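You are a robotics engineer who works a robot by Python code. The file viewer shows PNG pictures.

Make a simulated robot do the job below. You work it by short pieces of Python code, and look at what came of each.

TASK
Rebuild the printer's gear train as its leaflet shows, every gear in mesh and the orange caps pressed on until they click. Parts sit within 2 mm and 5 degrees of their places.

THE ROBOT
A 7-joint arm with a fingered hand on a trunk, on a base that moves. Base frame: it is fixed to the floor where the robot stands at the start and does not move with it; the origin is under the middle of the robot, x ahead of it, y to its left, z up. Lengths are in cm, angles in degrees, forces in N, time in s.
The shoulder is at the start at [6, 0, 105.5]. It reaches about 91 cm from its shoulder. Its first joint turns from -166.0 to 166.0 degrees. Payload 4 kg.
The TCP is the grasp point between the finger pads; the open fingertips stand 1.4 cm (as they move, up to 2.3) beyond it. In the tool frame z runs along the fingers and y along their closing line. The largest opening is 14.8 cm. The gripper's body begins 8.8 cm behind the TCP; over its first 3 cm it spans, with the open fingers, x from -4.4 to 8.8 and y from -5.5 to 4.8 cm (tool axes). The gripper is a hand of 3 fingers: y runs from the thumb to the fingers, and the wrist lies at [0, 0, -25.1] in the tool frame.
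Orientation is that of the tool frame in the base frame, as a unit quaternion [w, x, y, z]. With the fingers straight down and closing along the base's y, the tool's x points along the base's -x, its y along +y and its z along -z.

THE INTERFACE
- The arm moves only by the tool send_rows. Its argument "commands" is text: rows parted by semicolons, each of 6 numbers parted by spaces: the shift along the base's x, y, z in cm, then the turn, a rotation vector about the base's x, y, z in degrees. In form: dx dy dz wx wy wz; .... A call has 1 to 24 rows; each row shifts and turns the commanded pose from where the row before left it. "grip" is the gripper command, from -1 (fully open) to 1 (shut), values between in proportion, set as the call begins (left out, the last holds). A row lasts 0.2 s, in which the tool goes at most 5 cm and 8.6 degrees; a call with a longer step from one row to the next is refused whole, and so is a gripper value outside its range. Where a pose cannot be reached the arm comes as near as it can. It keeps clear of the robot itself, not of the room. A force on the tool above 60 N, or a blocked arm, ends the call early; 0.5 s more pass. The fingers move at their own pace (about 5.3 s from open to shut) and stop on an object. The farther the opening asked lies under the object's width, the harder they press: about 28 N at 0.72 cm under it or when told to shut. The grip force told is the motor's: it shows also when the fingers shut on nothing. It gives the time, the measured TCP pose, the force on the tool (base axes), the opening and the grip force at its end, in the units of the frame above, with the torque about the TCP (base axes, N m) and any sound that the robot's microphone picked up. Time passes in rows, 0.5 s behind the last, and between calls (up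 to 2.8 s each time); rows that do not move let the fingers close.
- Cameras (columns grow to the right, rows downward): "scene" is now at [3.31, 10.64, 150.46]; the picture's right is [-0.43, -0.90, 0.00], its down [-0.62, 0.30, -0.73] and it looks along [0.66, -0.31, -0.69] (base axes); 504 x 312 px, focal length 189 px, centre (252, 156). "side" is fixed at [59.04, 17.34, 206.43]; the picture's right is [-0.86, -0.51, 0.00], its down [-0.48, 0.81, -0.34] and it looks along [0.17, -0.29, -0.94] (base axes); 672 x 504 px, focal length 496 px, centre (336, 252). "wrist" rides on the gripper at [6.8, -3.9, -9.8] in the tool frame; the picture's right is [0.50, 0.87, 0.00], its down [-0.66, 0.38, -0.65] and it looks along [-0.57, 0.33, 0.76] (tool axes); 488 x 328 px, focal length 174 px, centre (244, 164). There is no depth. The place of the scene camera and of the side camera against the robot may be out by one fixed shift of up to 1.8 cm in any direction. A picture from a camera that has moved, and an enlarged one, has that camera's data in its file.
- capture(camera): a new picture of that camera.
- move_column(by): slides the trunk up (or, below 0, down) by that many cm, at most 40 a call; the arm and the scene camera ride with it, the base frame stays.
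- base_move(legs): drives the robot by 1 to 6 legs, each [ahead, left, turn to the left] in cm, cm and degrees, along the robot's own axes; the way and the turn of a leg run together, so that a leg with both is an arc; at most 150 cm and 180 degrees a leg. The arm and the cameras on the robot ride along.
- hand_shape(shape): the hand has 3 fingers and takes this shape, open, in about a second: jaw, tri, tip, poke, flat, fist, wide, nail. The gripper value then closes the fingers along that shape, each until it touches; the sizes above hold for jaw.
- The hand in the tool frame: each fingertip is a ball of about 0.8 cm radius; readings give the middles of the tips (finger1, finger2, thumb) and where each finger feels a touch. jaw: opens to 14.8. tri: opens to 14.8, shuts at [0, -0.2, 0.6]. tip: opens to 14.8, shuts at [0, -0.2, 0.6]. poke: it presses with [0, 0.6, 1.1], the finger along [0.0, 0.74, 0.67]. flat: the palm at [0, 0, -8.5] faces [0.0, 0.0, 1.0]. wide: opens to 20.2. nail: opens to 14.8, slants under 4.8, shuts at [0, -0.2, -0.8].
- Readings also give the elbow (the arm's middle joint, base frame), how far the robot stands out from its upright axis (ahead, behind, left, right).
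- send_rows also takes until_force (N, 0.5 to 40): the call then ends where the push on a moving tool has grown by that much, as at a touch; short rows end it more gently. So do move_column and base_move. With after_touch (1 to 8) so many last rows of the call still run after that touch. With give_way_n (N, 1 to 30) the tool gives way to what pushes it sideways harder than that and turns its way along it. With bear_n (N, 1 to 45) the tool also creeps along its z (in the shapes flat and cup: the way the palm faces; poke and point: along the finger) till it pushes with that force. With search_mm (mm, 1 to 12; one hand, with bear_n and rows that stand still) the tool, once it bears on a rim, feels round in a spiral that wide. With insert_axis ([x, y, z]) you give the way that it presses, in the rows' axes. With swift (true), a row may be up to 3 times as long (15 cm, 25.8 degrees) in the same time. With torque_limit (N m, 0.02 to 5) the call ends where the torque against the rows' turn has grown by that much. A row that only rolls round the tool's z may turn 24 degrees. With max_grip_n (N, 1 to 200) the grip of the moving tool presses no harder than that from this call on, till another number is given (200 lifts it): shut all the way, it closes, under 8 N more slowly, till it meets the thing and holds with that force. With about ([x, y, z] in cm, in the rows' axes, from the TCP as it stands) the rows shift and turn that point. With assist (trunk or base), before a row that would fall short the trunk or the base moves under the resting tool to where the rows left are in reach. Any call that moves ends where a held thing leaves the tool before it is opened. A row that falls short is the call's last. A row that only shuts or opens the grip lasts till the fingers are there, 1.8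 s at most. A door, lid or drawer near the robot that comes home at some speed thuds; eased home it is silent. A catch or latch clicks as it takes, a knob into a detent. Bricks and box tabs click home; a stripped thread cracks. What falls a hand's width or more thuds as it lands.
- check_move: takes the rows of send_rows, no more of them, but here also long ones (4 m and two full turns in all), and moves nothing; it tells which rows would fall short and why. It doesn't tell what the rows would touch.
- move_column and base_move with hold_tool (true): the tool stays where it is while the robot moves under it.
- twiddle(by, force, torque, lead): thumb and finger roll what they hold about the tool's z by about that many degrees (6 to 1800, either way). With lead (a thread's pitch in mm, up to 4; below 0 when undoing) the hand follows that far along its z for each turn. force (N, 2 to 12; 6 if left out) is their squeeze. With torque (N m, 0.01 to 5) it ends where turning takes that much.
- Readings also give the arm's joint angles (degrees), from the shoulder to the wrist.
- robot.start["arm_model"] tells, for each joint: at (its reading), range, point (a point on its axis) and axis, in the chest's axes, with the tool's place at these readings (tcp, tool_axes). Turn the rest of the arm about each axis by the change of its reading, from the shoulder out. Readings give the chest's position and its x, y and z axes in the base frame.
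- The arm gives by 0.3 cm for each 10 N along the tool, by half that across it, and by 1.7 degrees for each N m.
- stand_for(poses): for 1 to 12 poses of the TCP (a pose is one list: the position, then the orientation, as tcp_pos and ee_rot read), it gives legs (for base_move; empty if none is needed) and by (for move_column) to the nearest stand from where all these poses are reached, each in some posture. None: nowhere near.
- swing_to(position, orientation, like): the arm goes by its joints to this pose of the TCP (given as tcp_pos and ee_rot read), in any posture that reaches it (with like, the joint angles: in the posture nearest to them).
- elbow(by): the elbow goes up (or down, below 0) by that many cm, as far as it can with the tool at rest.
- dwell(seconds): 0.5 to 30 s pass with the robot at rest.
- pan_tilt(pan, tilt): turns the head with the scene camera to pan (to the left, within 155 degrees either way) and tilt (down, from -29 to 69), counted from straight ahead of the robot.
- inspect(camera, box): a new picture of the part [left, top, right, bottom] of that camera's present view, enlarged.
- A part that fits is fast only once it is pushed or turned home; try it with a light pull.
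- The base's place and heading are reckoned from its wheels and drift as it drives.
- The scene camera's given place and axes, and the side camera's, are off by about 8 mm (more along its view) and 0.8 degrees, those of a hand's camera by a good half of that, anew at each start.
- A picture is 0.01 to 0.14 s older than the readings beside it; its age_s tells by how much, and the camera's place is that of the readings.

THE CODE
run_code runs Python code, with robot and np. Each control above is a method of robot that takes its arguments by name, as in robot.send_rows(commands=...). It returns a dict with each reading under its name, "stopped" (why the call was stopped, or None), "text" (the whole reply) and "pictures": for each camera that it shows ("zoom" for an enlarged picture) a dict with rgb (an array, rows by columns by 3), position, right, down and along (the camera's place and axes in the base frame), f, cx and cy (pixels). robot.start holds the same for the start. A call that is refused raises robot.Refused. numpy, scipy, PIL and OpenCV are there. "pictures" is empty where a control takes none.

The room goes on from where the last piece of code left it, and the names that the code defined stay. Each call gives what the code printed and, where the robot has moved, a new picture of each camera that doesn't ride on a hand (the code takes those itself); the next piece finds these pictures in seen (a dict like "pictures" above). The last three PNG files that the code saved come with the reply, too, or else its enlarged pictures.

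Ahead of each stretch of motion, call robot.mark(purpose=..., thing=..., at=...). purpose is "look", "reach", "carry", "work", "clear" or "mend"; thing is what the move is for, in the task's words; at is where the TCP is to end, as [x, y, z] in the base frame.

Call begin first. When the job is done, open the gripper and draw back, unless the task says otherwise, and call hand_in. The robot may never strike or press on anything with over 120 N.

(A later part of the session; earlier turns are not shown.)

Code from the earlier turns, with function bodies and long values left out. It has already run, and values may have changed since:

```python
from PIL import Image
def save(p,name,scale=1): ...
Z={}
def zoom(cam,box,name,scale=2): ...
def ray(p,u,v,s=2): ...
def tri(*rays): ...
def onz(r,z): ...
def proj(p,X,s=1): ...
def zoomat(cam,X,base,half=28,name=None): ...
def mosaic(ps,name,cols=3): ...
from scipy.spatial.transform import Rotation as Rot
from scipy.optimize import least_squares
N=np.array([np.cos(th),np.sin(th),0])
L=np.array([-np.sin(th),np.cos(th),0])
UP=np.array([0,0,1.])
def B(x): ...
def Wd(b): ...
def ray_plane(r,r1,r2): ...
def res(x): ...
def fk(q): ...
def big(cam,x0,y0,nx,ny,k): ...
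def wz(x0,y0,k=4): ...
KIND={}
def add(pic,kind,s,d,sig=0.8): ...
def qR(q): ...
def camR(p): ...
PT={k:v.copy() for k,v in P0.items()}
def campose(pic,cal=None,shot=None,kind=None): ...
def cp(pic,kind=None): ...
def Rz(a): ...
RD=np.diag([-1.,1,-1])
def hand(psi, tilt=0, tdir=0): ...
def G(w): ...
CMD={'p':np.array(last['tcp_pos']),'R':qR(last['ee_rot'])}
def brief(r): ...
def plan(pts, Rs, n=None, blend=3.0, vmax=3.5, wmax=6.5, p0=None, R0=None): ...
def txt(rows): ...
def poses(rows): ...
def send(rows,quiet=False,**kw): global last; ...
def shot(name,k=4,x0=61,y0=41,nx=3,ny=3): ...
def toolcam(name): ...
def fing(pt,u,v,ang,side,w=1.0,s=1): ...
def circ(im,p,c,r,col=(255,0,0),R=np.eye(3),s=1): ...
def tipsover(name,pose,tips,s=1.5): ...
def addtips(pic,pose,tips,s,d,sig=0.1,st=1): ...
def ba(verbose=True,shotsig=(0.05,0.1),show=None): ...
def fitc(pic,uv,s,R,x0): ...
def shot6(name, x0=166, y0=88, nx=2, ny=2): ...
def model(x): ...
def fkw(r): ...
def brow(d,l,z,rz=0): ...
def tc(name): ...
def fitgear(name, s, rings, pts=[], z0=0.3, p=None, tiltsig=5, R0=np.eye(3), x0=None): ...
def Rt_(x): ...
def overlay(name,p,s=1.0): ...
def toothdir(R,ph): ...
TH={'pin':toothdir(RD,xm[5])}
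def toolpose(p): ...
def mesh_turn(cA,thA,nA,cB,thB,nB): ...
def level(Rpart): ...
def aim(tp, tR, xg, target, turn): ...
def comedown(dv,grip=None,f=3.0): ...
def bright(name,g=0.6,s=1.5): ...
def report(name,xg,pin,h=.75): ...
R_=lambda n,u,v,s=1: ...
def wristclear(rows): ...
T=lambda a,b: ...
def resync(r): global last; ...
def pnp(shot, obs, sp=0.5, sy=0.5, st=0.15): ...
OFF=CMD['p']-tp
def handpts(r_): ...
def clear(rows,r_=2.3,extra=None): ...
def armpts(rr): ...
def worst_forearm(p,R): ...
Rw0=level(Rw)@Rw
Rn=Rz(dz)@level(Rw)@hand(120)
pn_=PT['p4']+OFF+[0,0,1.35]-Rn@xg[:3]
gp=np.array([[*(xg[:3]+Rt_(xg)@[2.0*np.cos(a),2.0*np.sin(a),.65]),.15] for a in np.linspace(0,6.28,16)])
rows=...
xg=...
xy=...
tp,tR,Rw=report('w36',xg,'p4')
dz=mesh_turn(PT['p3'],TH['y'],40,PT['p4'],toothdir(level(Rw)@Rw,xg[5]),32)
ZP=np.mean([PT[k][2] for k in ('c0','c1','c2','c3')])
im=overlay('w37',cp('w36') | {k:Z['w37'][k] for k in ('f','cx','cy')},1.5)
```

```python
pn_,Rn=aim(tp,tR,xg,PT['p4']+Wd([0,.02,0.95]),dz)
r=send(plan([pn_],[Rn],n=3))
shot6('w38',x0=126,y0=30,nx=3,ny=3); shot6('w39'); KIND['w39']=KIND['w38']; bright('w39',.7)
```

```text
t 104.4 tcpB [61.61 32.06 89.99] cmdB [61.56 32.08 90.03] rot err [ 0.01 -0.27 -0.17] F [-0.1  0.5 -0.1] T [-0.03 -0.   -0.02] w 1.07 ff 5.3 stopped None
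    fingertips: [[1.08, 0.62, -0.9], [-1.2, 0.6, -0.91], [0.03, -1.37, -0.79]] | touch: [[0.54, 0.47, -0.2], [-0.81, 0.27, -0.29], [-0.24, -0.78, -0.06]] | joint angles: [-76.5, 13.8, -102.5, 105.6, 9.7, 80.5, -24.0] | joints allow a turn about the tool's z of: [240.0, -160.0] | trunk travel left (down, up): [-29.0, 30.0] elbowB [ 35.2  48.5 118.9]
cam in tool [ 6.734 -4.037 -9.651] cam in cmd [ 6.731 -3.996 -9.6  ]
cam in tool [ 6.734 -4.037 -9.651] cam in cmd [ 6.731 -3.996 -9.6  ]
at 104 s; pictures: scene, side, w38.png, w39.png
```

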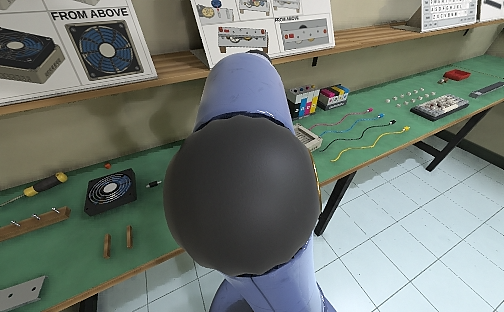

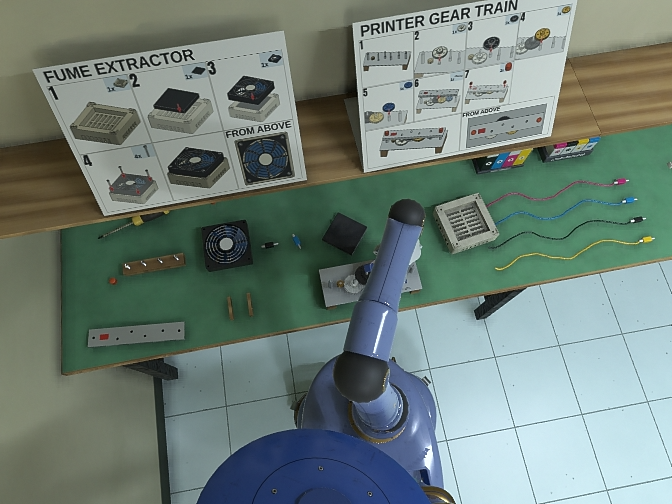

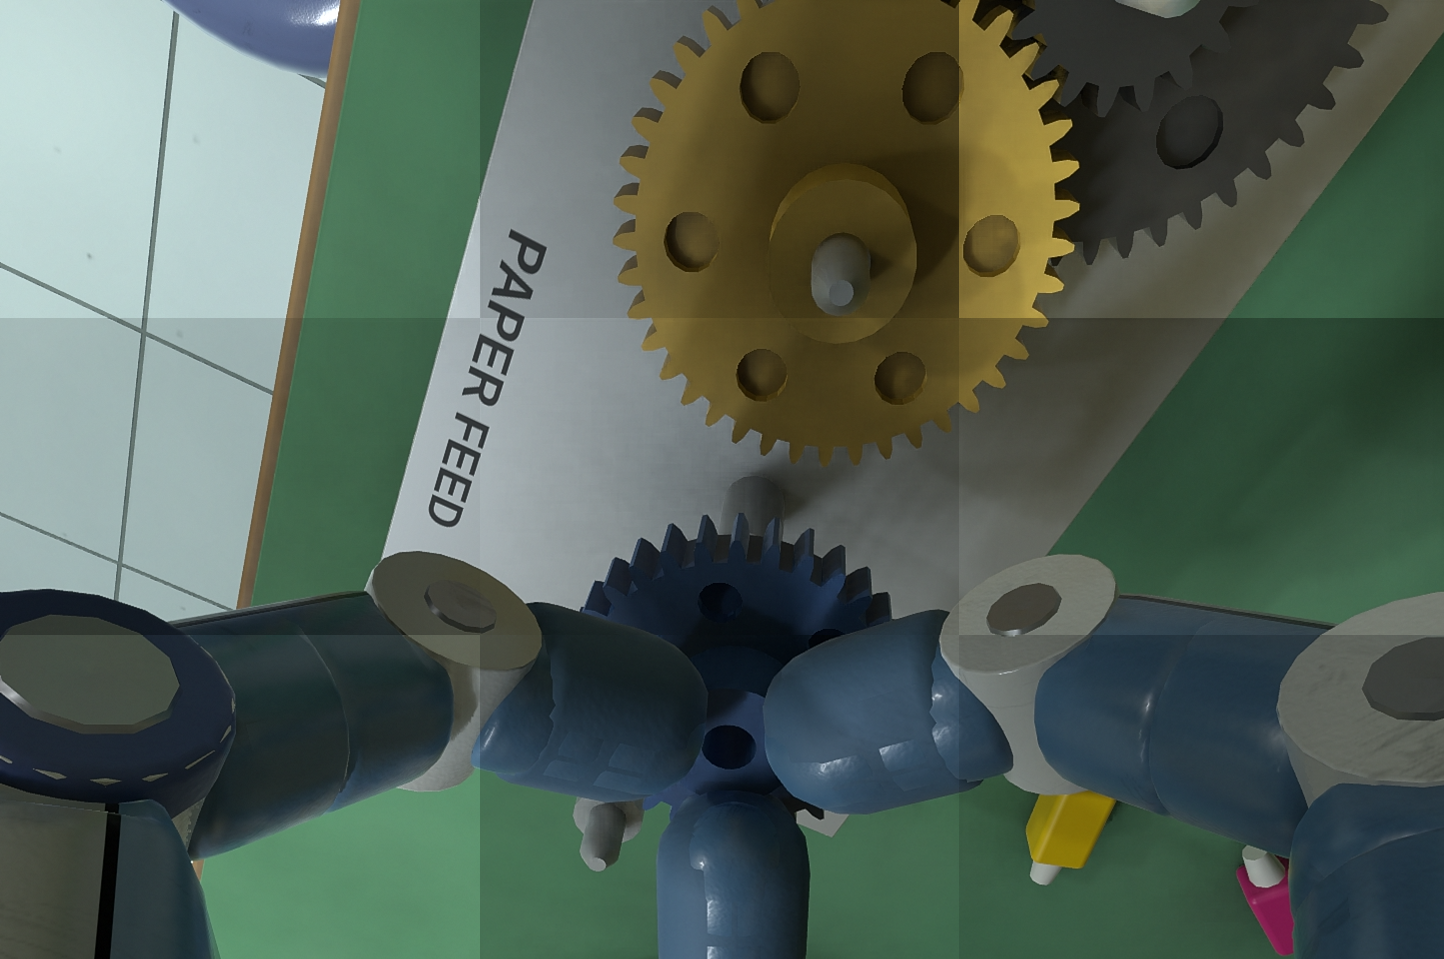

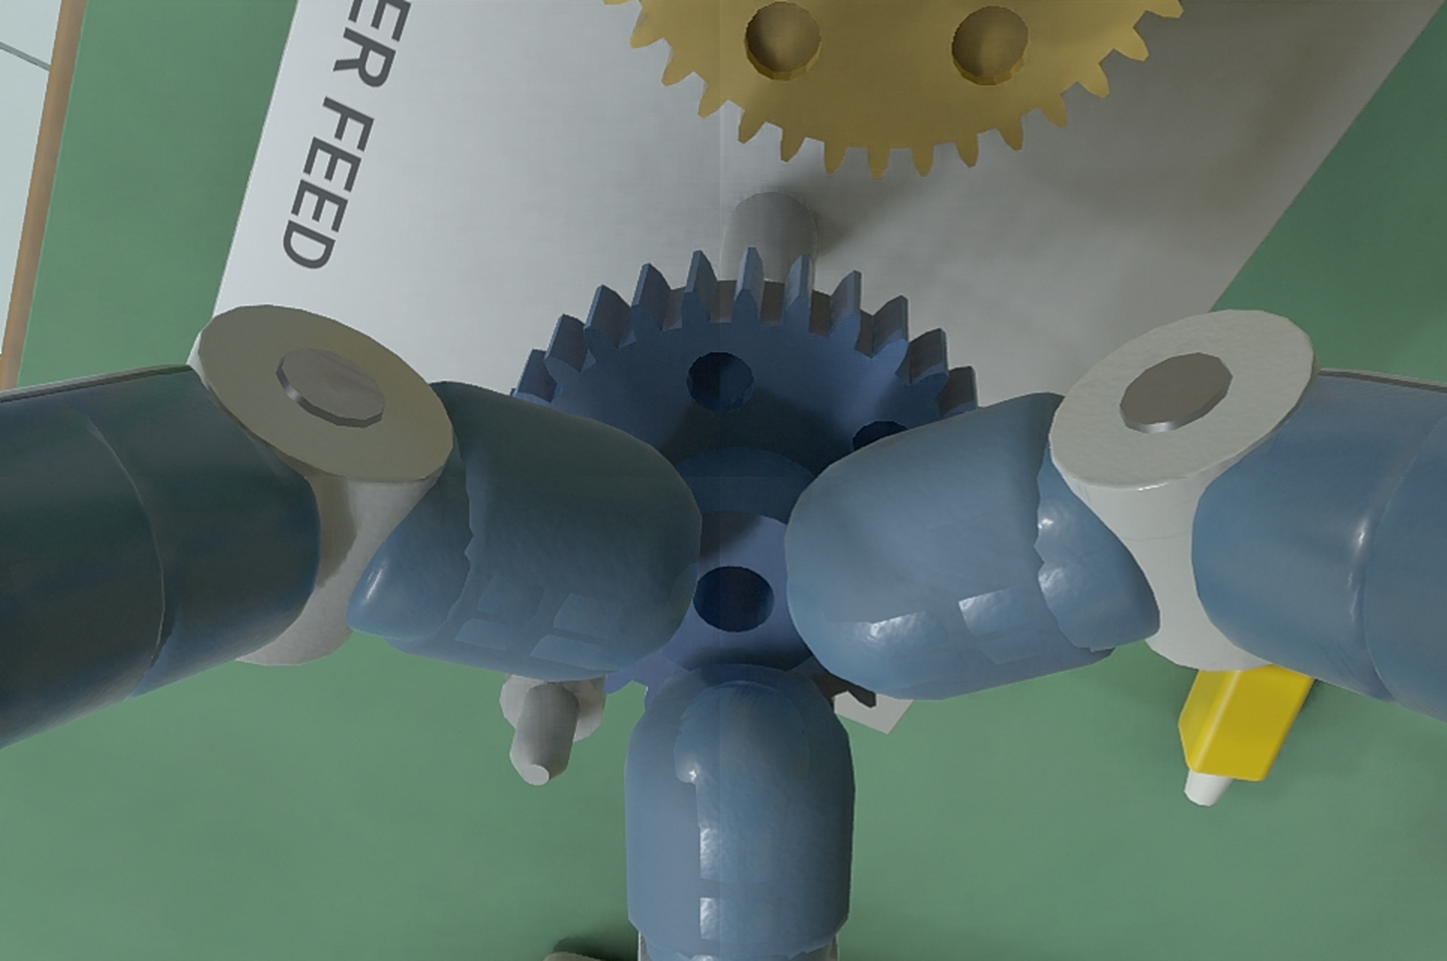

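```python
pnp('w38',[('w38',1,{'p3':(841,293),'p5':(597,864),'tP':(546,246),'c3':(832,837)},.8),('w39',1.5,{'p5':(537,775),'c3':(888,734)},.6)],sp=.25,sy=.25)
xg=fitgear('w39',1.5,[([(545,363),(588,328),(638,304),(691,292),(747,290),(802,298),(856,315),(906,341),(947,375),(875,706),(605,692)],2.105,32,0),([(533,350),(562,315),(601,285),(646,264),(697,250),(752,247),(807,254),(859,271),(906,296),(944,328),(973,366)],2.105,32,-.75)],[(.86,(734,598))])
tp,tR,Rw=report('w38',xg,'p4')
dz=mesh_turn(PT['p3'],TH['y'],40,PT['p4'],toothdir(level(Rw)@Rw,xg[5]),32); print('turn',dz)
e=tp+tR@xg[:3]+.75*Rw[:,2]-PT['p4']
if np.linalg.norm(e[:2])<.15 and abs(dz)<2:
    pn_,Rn=aim(tp,tR,xg,PT['p4']+Wd([0,.02,0.8]),dz)
    rows=list(plan([pn_],[Rn],n=1))+[brow(0,0,-.25)]*4+[brow(0,0,-.3)]*4+[brow(0,0,-.2)]*2+[brow(0,0,-.1)]*7
    r=send(rows,until_force=3.0)
    shot6('w40',y0=75); bright('w40',.75)
```

```text
pnp shift [-0.035  0.032 -0.012] turn [-0.136 -0.125 -0.116] res [-1.3 -0.4  1.2  0.6  1.4 -0.8 -0.8  0.3  0.3  0.2 -0.7  0.4]
w39 face centre [-0.105  0.08   0.554] tilt [-4.61  1.83] phase [3.37] rms 1.18 sd [0.01 0.   0.01 0.15 0.16]
tool [61.396 31.951 90.01 ] cmd [61.556 32.079 90.033] bottom - pin [0.037 0.007 0.208] axis [ 0.01  -0.019 -1.   ]
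turn -0.24837569880109545
t 107.6 tcpB [61.35 32.06 87.07] cmdB [61.53 32.07 86.58] rot err [-0.18 -0.2   0.03] F [-0.6  0.3 -0.3] T [ 0.02  0.02 -0.02] w 1.06 ff 6.0 stopped stopped in row 13: the force on the tool changed by as much as was asked; the commanded pose now lies on the row's line, as far along as the tool got
    fingertips: [[1.11, 0.61, -0.78], [-1.2, 0.6, -0.91], [0.03, -1.37, -0.79]] | touch: [[0.64, 0.5, -0.16], [-0.77, 0.45, -0.12], [-0.24, -0.8, -0.12]] | joint angles: [-71.5, 12.4, -96.1, 109.3, 9.3, 76.3, -23.2] | joints allow a turn about the tool's z of: [250.0, -220.0] | trunk travel left (down, up): [-29.0, 30.0] | stopped in row 13: the force on the tool changed by as much as was asked; the commanded pose now lies on the row's line, as far along as the tool got elbowB [ 35.4  47.2 118. ]
cam in tool [ 6.738 -3.795 -9.81 ] cam in cmd [ 6.738 -3.795 -9.81 ]
at 108 s; pictures: scene, side, w40.png
```

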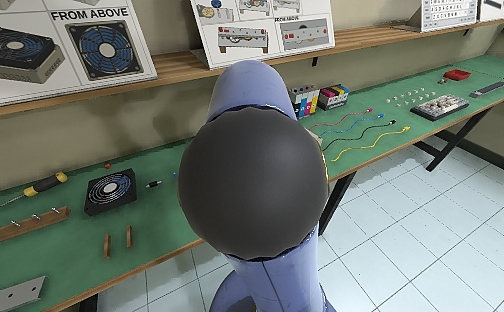

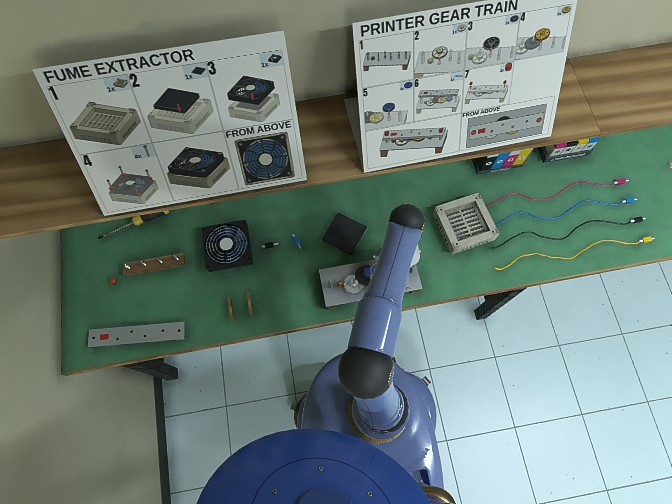

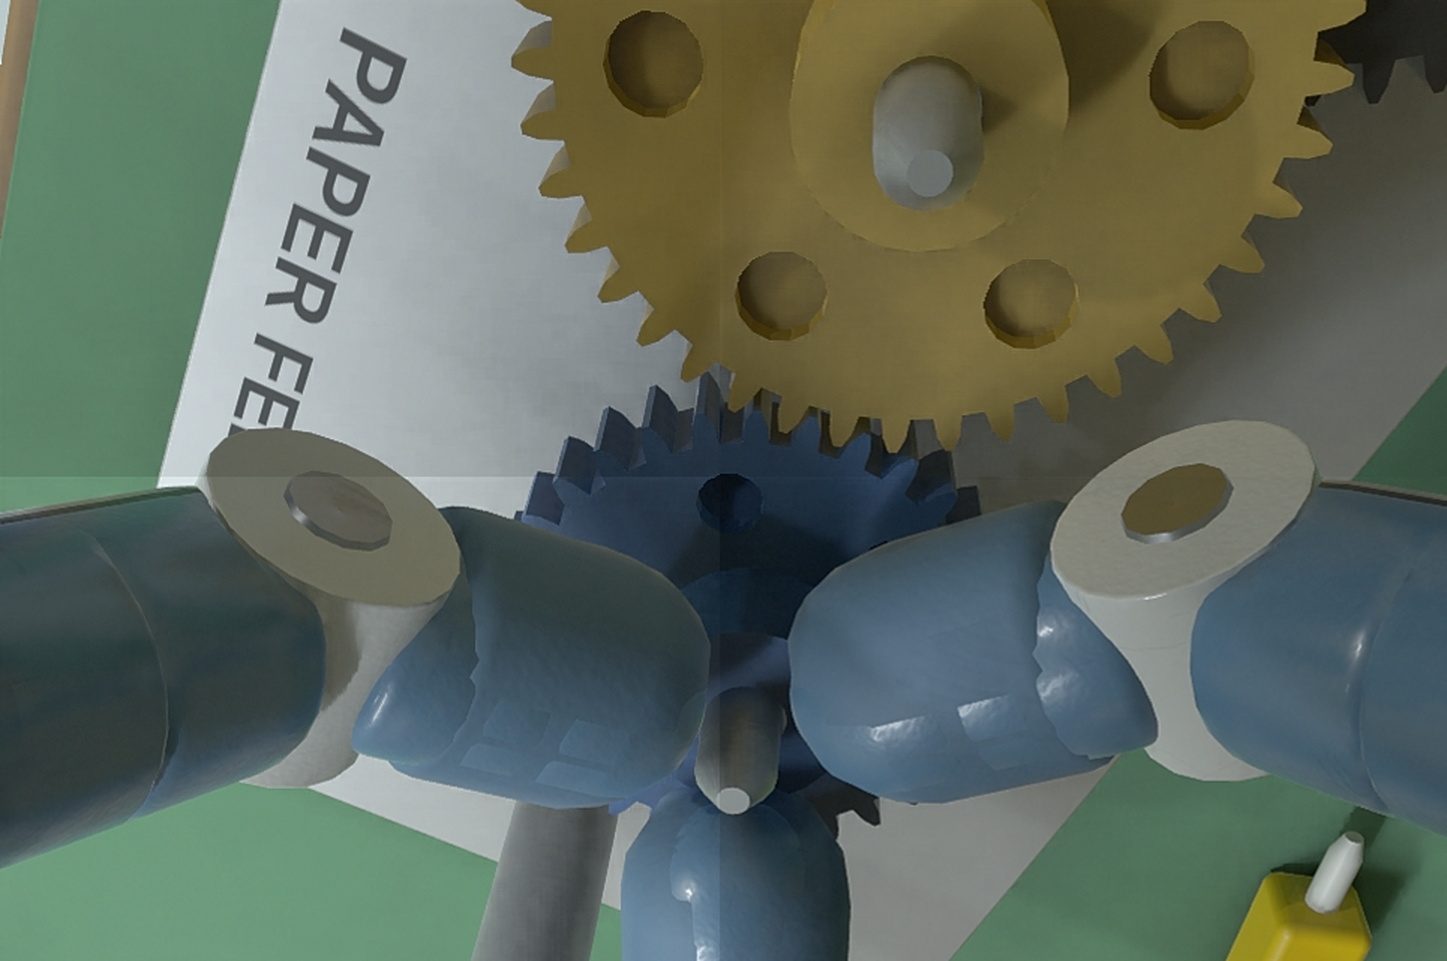

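```python
robot.mark(purpose='clear',thing='blue gear',at=[float(v) for v in CMD['p']+[0,0,5]])
up=plan([CMD['p']+[0,0,5.0]],[hand(120)],n=4)
r=send([brow(0,0,0),brow(0,0,.05)]+list(up),grip=G(3.0))
shot6('w41',x0=126,y0=10,nx=3,ny=3)
KIND['h']=('side',0,None)
add('h',('side',0,None),2,{'h0':(165,574),'h1':(449,586),'h2':(620,499),'h3':(779,551),'h4':(994,488),'h5':(1189,488)},.6)
ba(False,shotsig=(0.08,0.12))
ZH=PT['h0'][2]
for k,uv in {'q0':(110,476),'q1':(93,686),'q2':(1252,586),'q3':(1254,379),'r0':(240,535),'r1':(234,601),'r2':(342,592),'r3':(346,526)}.items(): PT[k]=onz(R_('h',*uv,2),ZH)
pc=(PT['h0']+PT['h5'])/2; pu=PT['h0']-PT['h5']; pu[2]=0; pu/=np.linalg.norm(pu); pv=np.cross(pu,UP)
PL={k:np.array([(PT[k]-pc)@pv,(PT[k]-pc)@pu,0]) for k in PT if k[0] in 'hqr' and len(k)==2}
fc=(PT['p0']+PT['p5'])/2; fu=PT['p0']-PT['p5']; fu[2]=0; fu/=np.linalg.norm(fu); fv=np.cross(fu,UP)
for k in PL: print(k,PL[k][:2],np.array([(PT['p'+k[1]]-fc)@fv,(PT['p'+k[1]]-fc)@fu]) if k[0]=='h' else '')
pang=np.degrees(np.arctan2(pv@L,pv@N)); print(B(pc),pang,np.degrees(np.arctan2(fv@L,fv@N)))
o,d=R_('w26p',548,576,2); top_=onz(R_('w26p',499,613,2),ZH); print('flange',tri((o,d),(top_,UP))[0][2]-ZH, B(top_),B(PT['q3']))
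```

```text
t 110.1 tcpB [61.52 31.9  92.33] cmdB [61.35 32.06 92.12] rot err [-0.03  0.25  0.14] F [ 0.4 -0.3 -0.2] T [ 0.02 -0.01 -0.02] w 2.97 ff 0.0 stopped None
    fingertips: [[2.01, 1.09, -0.8], [-2.0, 1.07, -0.78], [0.0, -2.32, -0.87]] | joint angles: [-84.3, 15.0, -114.2, 104.6, 13.7, 82.0, -33.4] | joints allow a turn about the tool's z of: [250.0, -150.0] | trunk travel left (down, up): [-29.0, 30.0] elbowB [ 33.7  49.  118.2]
cam in tool [ 6.945 -3.976 -9.575] cam in cmd [ 6.778 -3.785 -9.8  ]
h0 [-0.    10.599] [-0.    10.562]
h1 [-0.763  4.693] [-0.768  4.671]
h2 [0.771 1.254] [0.76  1.243]
h3 [-0.6   -2.106] [-0.613 -2.138]
h4 [ 0.335 -6.528] [ 0.34  -6.512]
h5 [ -0.    -10.599] [ -0.    -10.562]
q0 [ 2.177 11.911] 
q1 [-2.219 11.893] 
q2 [ -2.191 -11.946] 
q3 [  2.196 -11.907] 
r0 [0.691 9.107] 
r1 [-0.691  9.125] 
r2 [-0.694  6.904] 
r3 [0.692 6.918] 
[58.921 98.792 81.237] -6.128848752156247 -0.013313216103203183
flange -1.1398797377334375 [59.867 86.746 81.237] [59.834 86.718 81.237]
at 110 s; pictures: scene, side, w41.png
```

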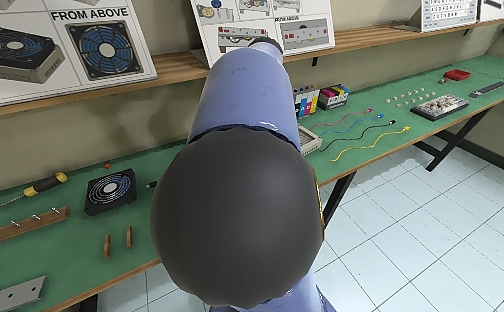

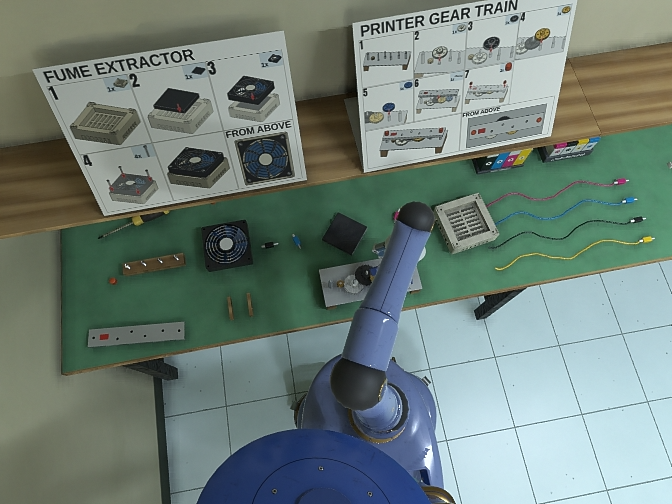

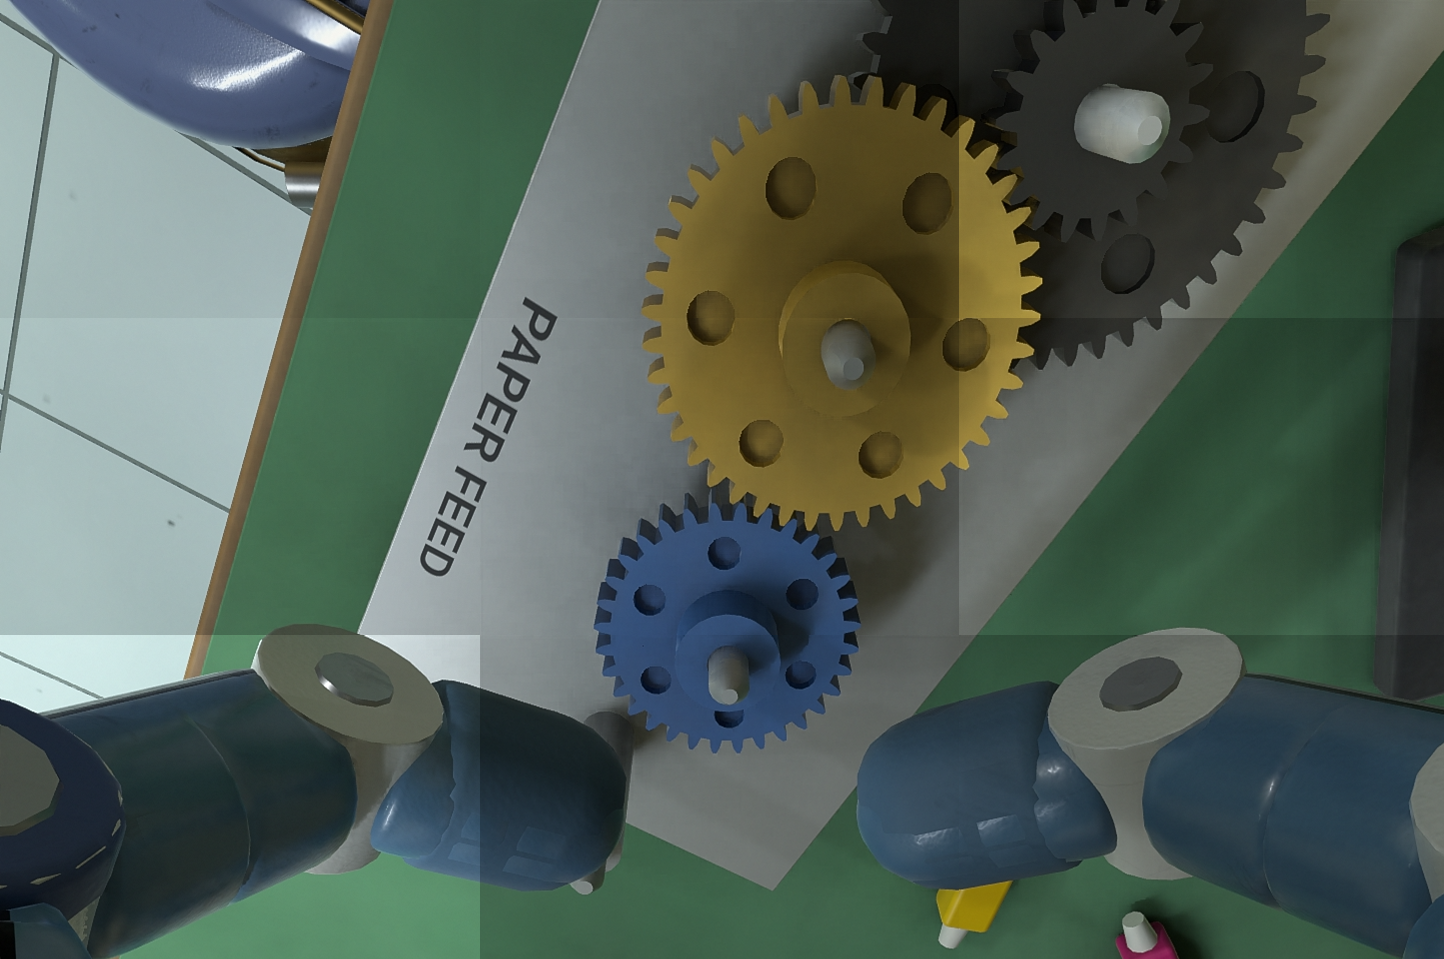

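```python
pnp('w41',[('w41',1,{'p2':(1150,129),'p3':(853,369),'p4':(731,696),'p5':(585,887),'c3':(773,890),'tP':(557,316)},.8)],sp=.25,sy=.25)
x=fitgear('w41',1,[([(594,626),(596,650),(603,675),(613,695),(629,714),(647,730),(668,742),(691,750),(714,753),(738,753),(761,749),(784,740),(805,728),(825,711),(840,692),(852,671),(858,648),(860,624),(858,599),(851,576),(597,601),(607,578),(621,554),(640,534),(663,519),(687,509),(715,503),(741,503),(769,507)],2.105,32,0)],[],p=cp('w41'),R0=RD,x0=[*PT['p4'][:2],86.6,0,0],tiltsig=2); print(B(x[:3]))
assert x[2]<86.75
Rn=hand(120+pang); tgt=pc+pv*1.0+OFF; tgt[2]=84.3
robot.mark(purpose='reach',thing='top plate',at=[float(tgt[0]),float(tgt[1]),81.6])
r=robot.hand_shape(shape='jaw'); last=r
resync(robot.base_move(legs=[[0,19,0]]))
rows=plan([Wd([61,62,91.8]),tgt+Wd([0,-3,2]),tgt],[None,Rn,None],vmax=4,blend=4); print(len(rows)); print(robot.check_move(commands=txt(rows))['text'])
r=send(rows,grip=G(8.4))
p=big('wrist',0,0,4,4,4); p['pose']=(last['tcp_pos'],last['ee_rot']); Z['w42']=p; KIND['w42']=('wrist',1,'w42'); Image.fromarray(p['rgb'][:1100,400:1600]).save('a.png')
```

```text
pnp shift [-0.121 -0.042  0.003] turn [-0.088 -0.145 -0.282] res [ 0.4  0.2 -1.3 -0.7 -0.4 -0.3  0.9  0.6 -1.   0.6  1.2 -0.2]
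w41 face centre [ 64.588 -24.602  86.53 ] tilt [0.39 1.49] phase [1.24] rms 0.78 sd [0.01 0.01 0.03 0.36 0.34]
[61.39  31.751 86.53 ]
t 112.8 tcpB [61.79 50.73 92.21] cmdB [61.79 50.73 92.21] rot err [0. 0. 0.] F [-0.4  0.2 -0.7] T [-0.01 -0.02 -0.04] w 14.66 ff 0.1 stopped None
    fingertips: [[7.09, 4.14, 0.51], [-7.13, 4.14, 0.54], [0.01, -8.26, 0.62]] | joint angles: [-84.3, 15.0, -114.1, 104.7, 13.6, 82.0, -33.4] | trunk travel left (down, up): [-29.0, 30.0] elbowB [ 34.   67.8 118.3]
[24.085 61.084 85.42 ] [61.6, 23.33, -49.0]
16
every row is in reach
fingertips at the last pose, as now bent (base frame): [[121.7, 21.9, 83.7], [110.2, 13.6, 83.7], [108.7, 27.8, 83.7]]
t 116.3 tcpB [59.86 98.74 84.11] cmdB [60.02 98.69 84.3 ] rot err [-0.21  0.09 -0.03] F [-0.5  0.5  1.7] T [ 0.02 -0.01 -0.02] w 8.4 ff 0.1 stopped None
    fingertips: [[4.22, 2.44, 0.63], [-4.25, 2.54, 0.65], [0.0, -5.06, 0.62]] | joint angles: [-99.7, 55.9, -92.4, 84.3, 56.0, 95.2, 18.4] | joints allow a turn about the tool's z of: [160.0, -220.0] | trunk travel left (down, up): [-29.0, 30.0] elbowB [ 29.3  89.2 104.3]
at 116 s; pictures: scene, side, a.png
```

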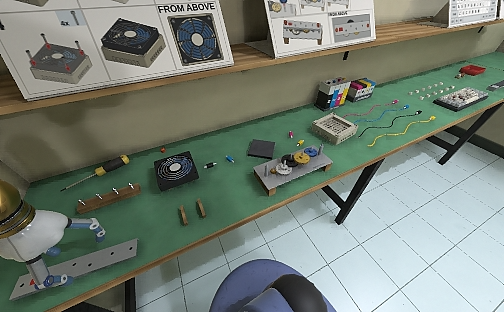

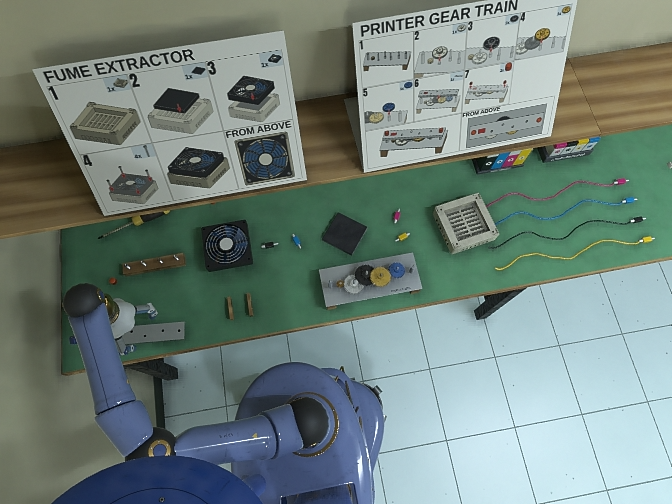

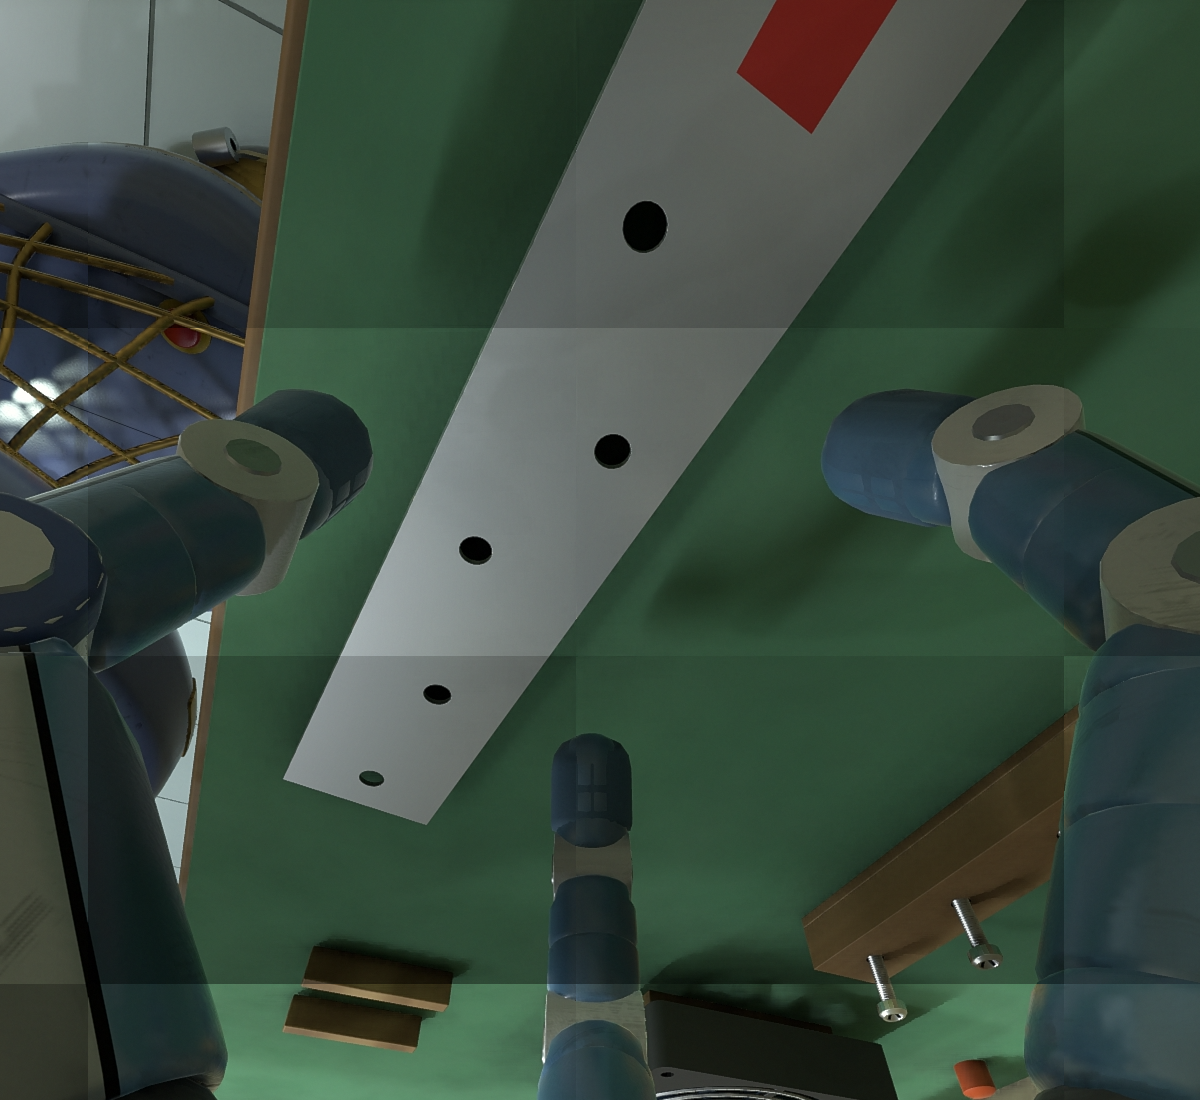

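```python
PM={k:v*10.562/10.599 for k,v in PL.items()}
def fitplate(name,obs,off=(0,0),s=1,x0=None):
    p=tc(name); R0_=np.array([[0,1,0],[1,0,0],[0,0,-1.]]).T
    def f(x):
        R=Rot.from_rotvec(np.radians(x[3:])).as_matrix()@R0_
        return np.concatenate([proj(p,x[:3]+R@PM[k],s)-np.array(uv)-off for k,uv in obs.items()])
    q=least_squares(f,[0,-1,1,0,0,0]); sd=np.sqrt(np.diag(np.linalg.pinv(q.jac.T@q.jac)))
    print('plate in tool',q.x[:3],q.x[3:].round(2),'rms',np.sqrt(np.mean(q.fun**2)).round(2),'sd',sd.round(2))
    return q.x[:3],Rot.from_rotvec(np.radians(q.x[3:])).as_matrix()@R0_
pt_,pR=fitplate('w42',{'h1':(645,226),'h2':(612,451),'h3':(475,550),'h4':(437,694),'h5':(371,778),'q2':(283,779),'q3':(426,825),'r2':(737,72),'r3':(812,134)},off=(400,0))
print(B(CMD['R']@pR[:,2]),B(CMD['R']@pR[:,1]))
dv=CMD['R']@(pt_-[-.04,-1.02,0]); print(B(dv))
C3=seen['scene']; Z['c3']=big('scene',250,135,1,1,6); save(Z['c3'],'b.png',2.5)
```

```text
plate in tool [ 0.158 -1.129  2.998] [-0.3   0.44 -0.23] rms 0.54 sd [0.01 0.01 0.03 0.61 0.17 0.06]
[-0.006 -0.007  1.   ] [0.103 0.995 0.008]
[-0.088  0.209 -2.998]
at 116 s; pictures: b.png
```

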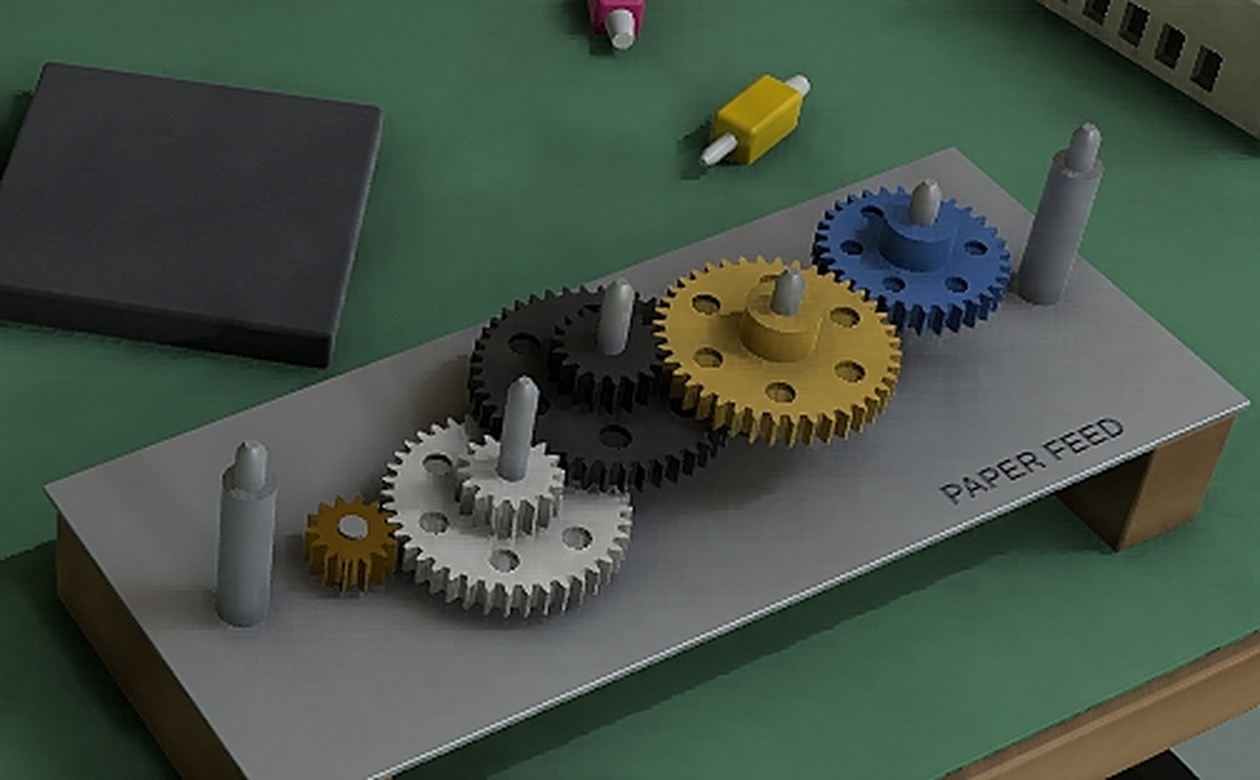

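```python
r=comedown(dv+[0,0,.3],grip=G(7.8),f=2.0)
r=send([brow(0,0,0)]*4,grip=G(4.0),max_grip_n=10)
def shotp(name):
    p=big('wrist',0,0,4,3,4); p['pose']=(last['tcp_pos'],last['ee_rot']); Z[name]=p; KIND[name]=('wrist',1,name); Image.fromarray(p['rgb'][:,400:1700]).save(name+'.png')
shotp('w43')
```

```text
t 118.8 tcpB [59.81 98.96 81.47] cmdB [59.93 98.9  81.06] rot err [-0.05 -0.1   0.08] F [-0.1  0.1  2.1] T [ 0.05 -0.03  0.03] w 7.81 ff 0.0 stopped stopped in row 10: the force on the tool changed by as much as was asked; the commanded pose now lies on the row's line, as far along as the tool got
    fingertips: [[4.07, 2.36, 0.52], [-3.98, 2.4, 0.6], [0.06, -4.75, 0.59]] | touch: [[4.23, 2.29, 1.46], -, -] | joint angles: [-100.4, 57.3, -90.5, 87.5, 57.2, 91.8, 17.6] | joints allow a turn about the tool's z of: [160.0, -220.0] | trunk travel left (down, up): [-28.9, 30.1] | stopped in row 10: the force on the tool changed by as much as was asked; the commanded pose now lies on the row's line, as far along as the tool got elbowB [ 29.   89.5 103.6]
t 120.7 tcpB [59.84 98.96 81.46] cmdB [59.81 98.96 81.47] rot err [-0.16  0.2   0.08] F [ 2.5 -0.4  0.5] T [-0.02  0.04 -0.02] w 5.43 ff 10.1 stopped None
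    mean force: [0.63, -0.07, 1.84] | fingertips: [[2.54, 1.74, 0.48], [-2.48, 1.72, 0.53], [0.04, -3.86, 0.51]] | touch: [[2.63, 1.15, 0.43], [-2.5, 1.12, 0.5], [-0.02, -3.24, 0.6]] | joint angles: [-100.3, 57.3, -90.5, 87.4, 57.3, 91.9, 17.6] | joints allow a turn about the tool's z of: [160.0, -220.0] | trunk travel left (down, up): [-28.9, 30.1] elbowB [ 28.9  89.4 103.6]
at 121 s; pictures: scene, side, w43.png
```

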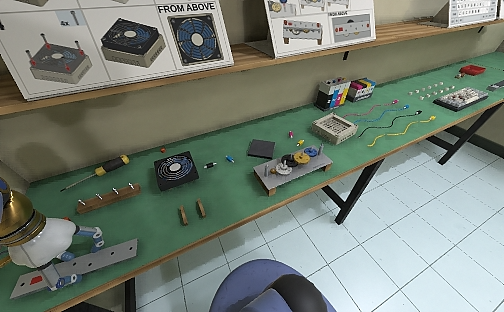

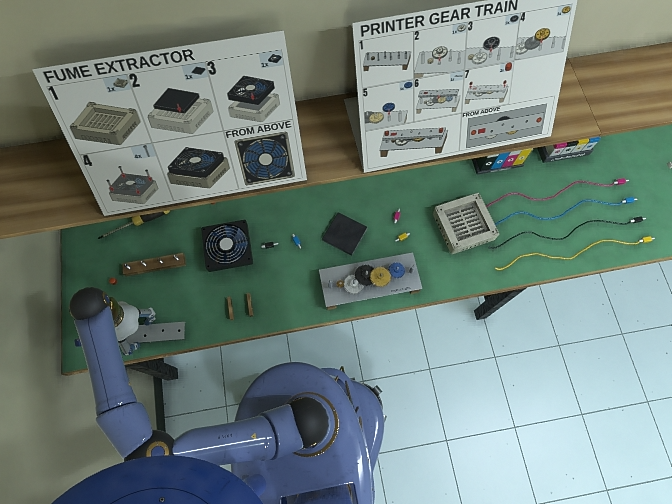

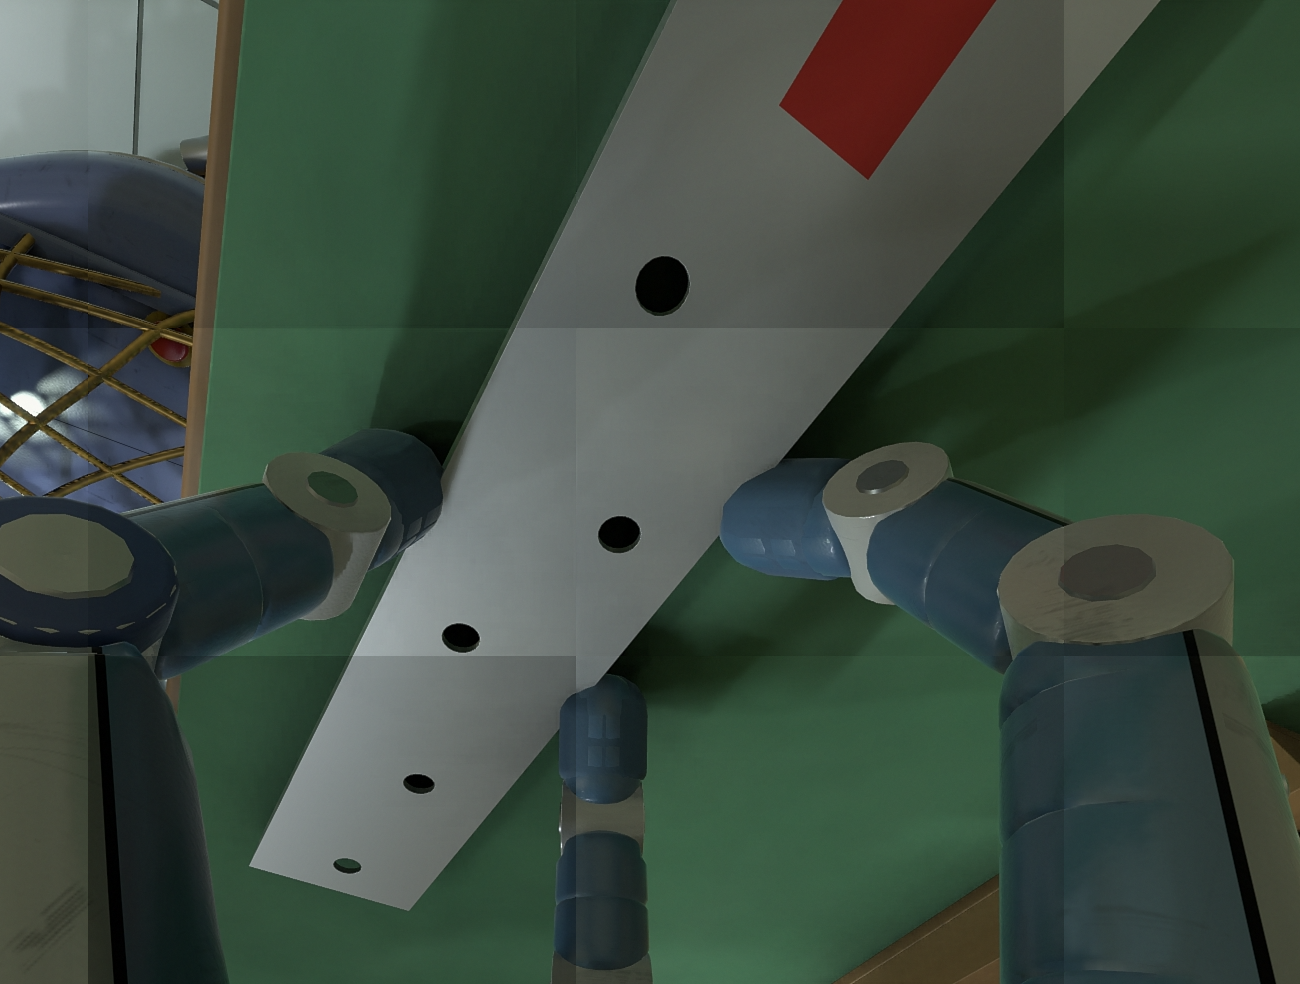

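```python
fitplate('w43',{'h1':(662,286),'h2':(619,534),'h3':(461,638),'h4':(419,783),'h5':(347,865),'q2':(249,866),'q3':(409,910),'r2':(779,105),'r3':(868,180)},off=(400,0))
robot.mark(purpose='carry',thing='top plate',at=[float(v) for v in Wd([62.1,38.3,88.2])])
r=send([brow(0,0,.08),brow(0,0,.12),brow(0,0,.2),brow(0,0,.3),brow(0,0,.3)])
shotp('w44')
```

```text
plate in tool [-0.055 -0.992  0.321] [0.12 0.33 0.15] rms 0.57 sd [0.01 0.01 0.02 0.49 0.12 0.06]
t 122.0 tcpB [59.86 98.98 82.57] cmdB [59.81 98.96 82.47] rot err [-0.05 -0.1   0.08] F [-0.8 -0.4 -2. ] T [-0.01  0.01 -0.03] w 5.69 ff 10.0 stopped None
    fingertips: [[2.73, 1.65, 0.41], [-2.56, 1.6, 0.4], [-0.01, -3.91, 0.65]] | touch: [[2.75, 1.12, 0.42], [-2.57, 1.05, 0.53], [0.01, -3.34, 0.58]] | joint angles: [-100.1, 56.4, -90.9, 86.1, 56.4, 92.8, 18.2] | joints allow a turn about the tool's z of: [160.0, -220.0] | trunk travel left (down, up): [-28.9, 30.1] elbowB [ 28.9  89.2 103.8]
at 122 s; pictures: scene, side, w44.png
```

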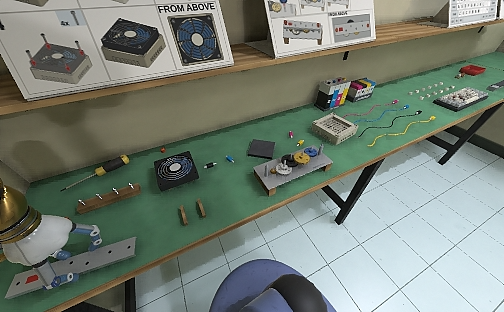

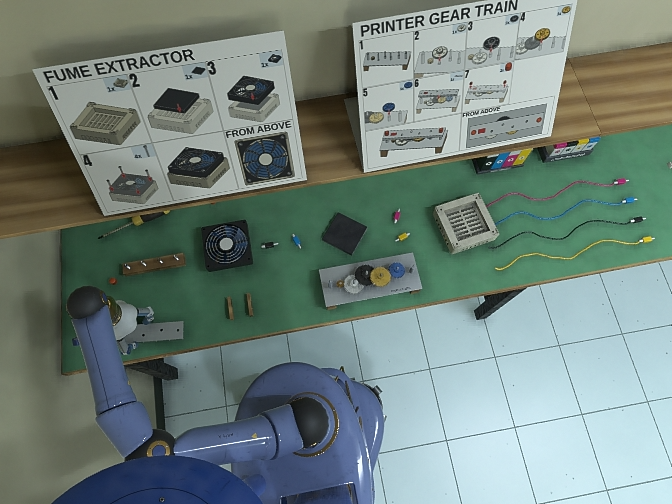

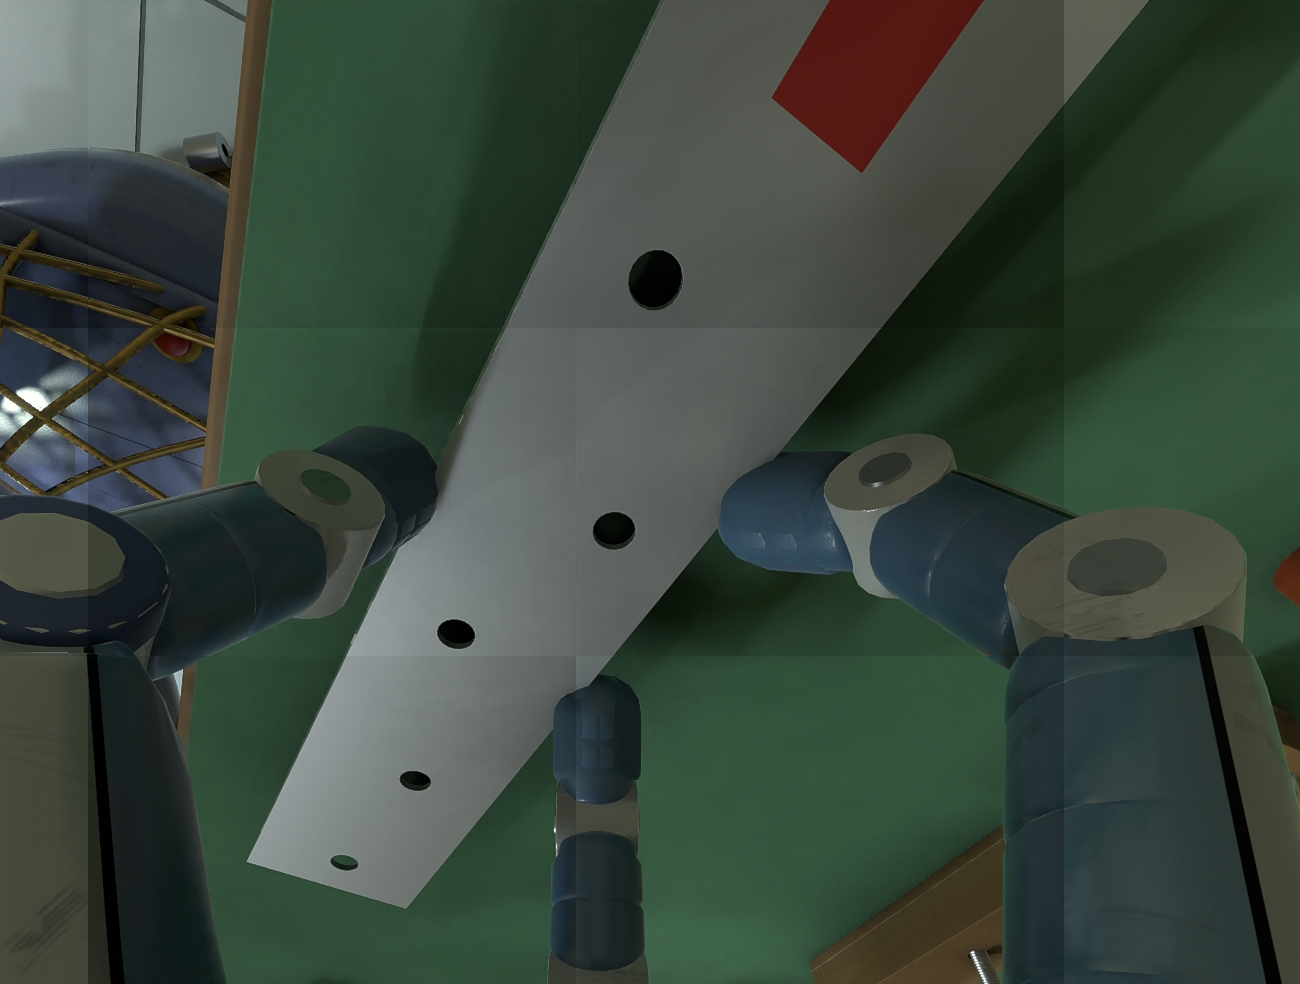

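```python
pt_,pR=fitplate('w44',{'h1':(655,280),'h2':(614,531),'h3':(456,634),'h4':(415,780),'h5':(344,862),'q2':(246,861),'q3':(406,908),'r2':(772,98),'r3':(862,173)},off=(400,0))
for nm,a,b in [('w43',(882,476),(333,488)),('w44',(885,469),(325,486))]:
    print(fing(tc(nm),b[0]+400,b[1],-90,1,.95))
Z['c4']=big('scene',0,215,2,2,6); save(Z['c4'],'b.png',1.5)
```

```text
plate in tool [-0.045 -1.102  0.339] [-0.9   0.54  0.12] rms 0.51 sd [0.01 0.01 0.02 0.49 0.12 0.05]
(np.float64(4.43), np.float64(-1.79))
(np.float64(4.53), np.float64(-1.83))
at 122 s; pictures: b.png
```

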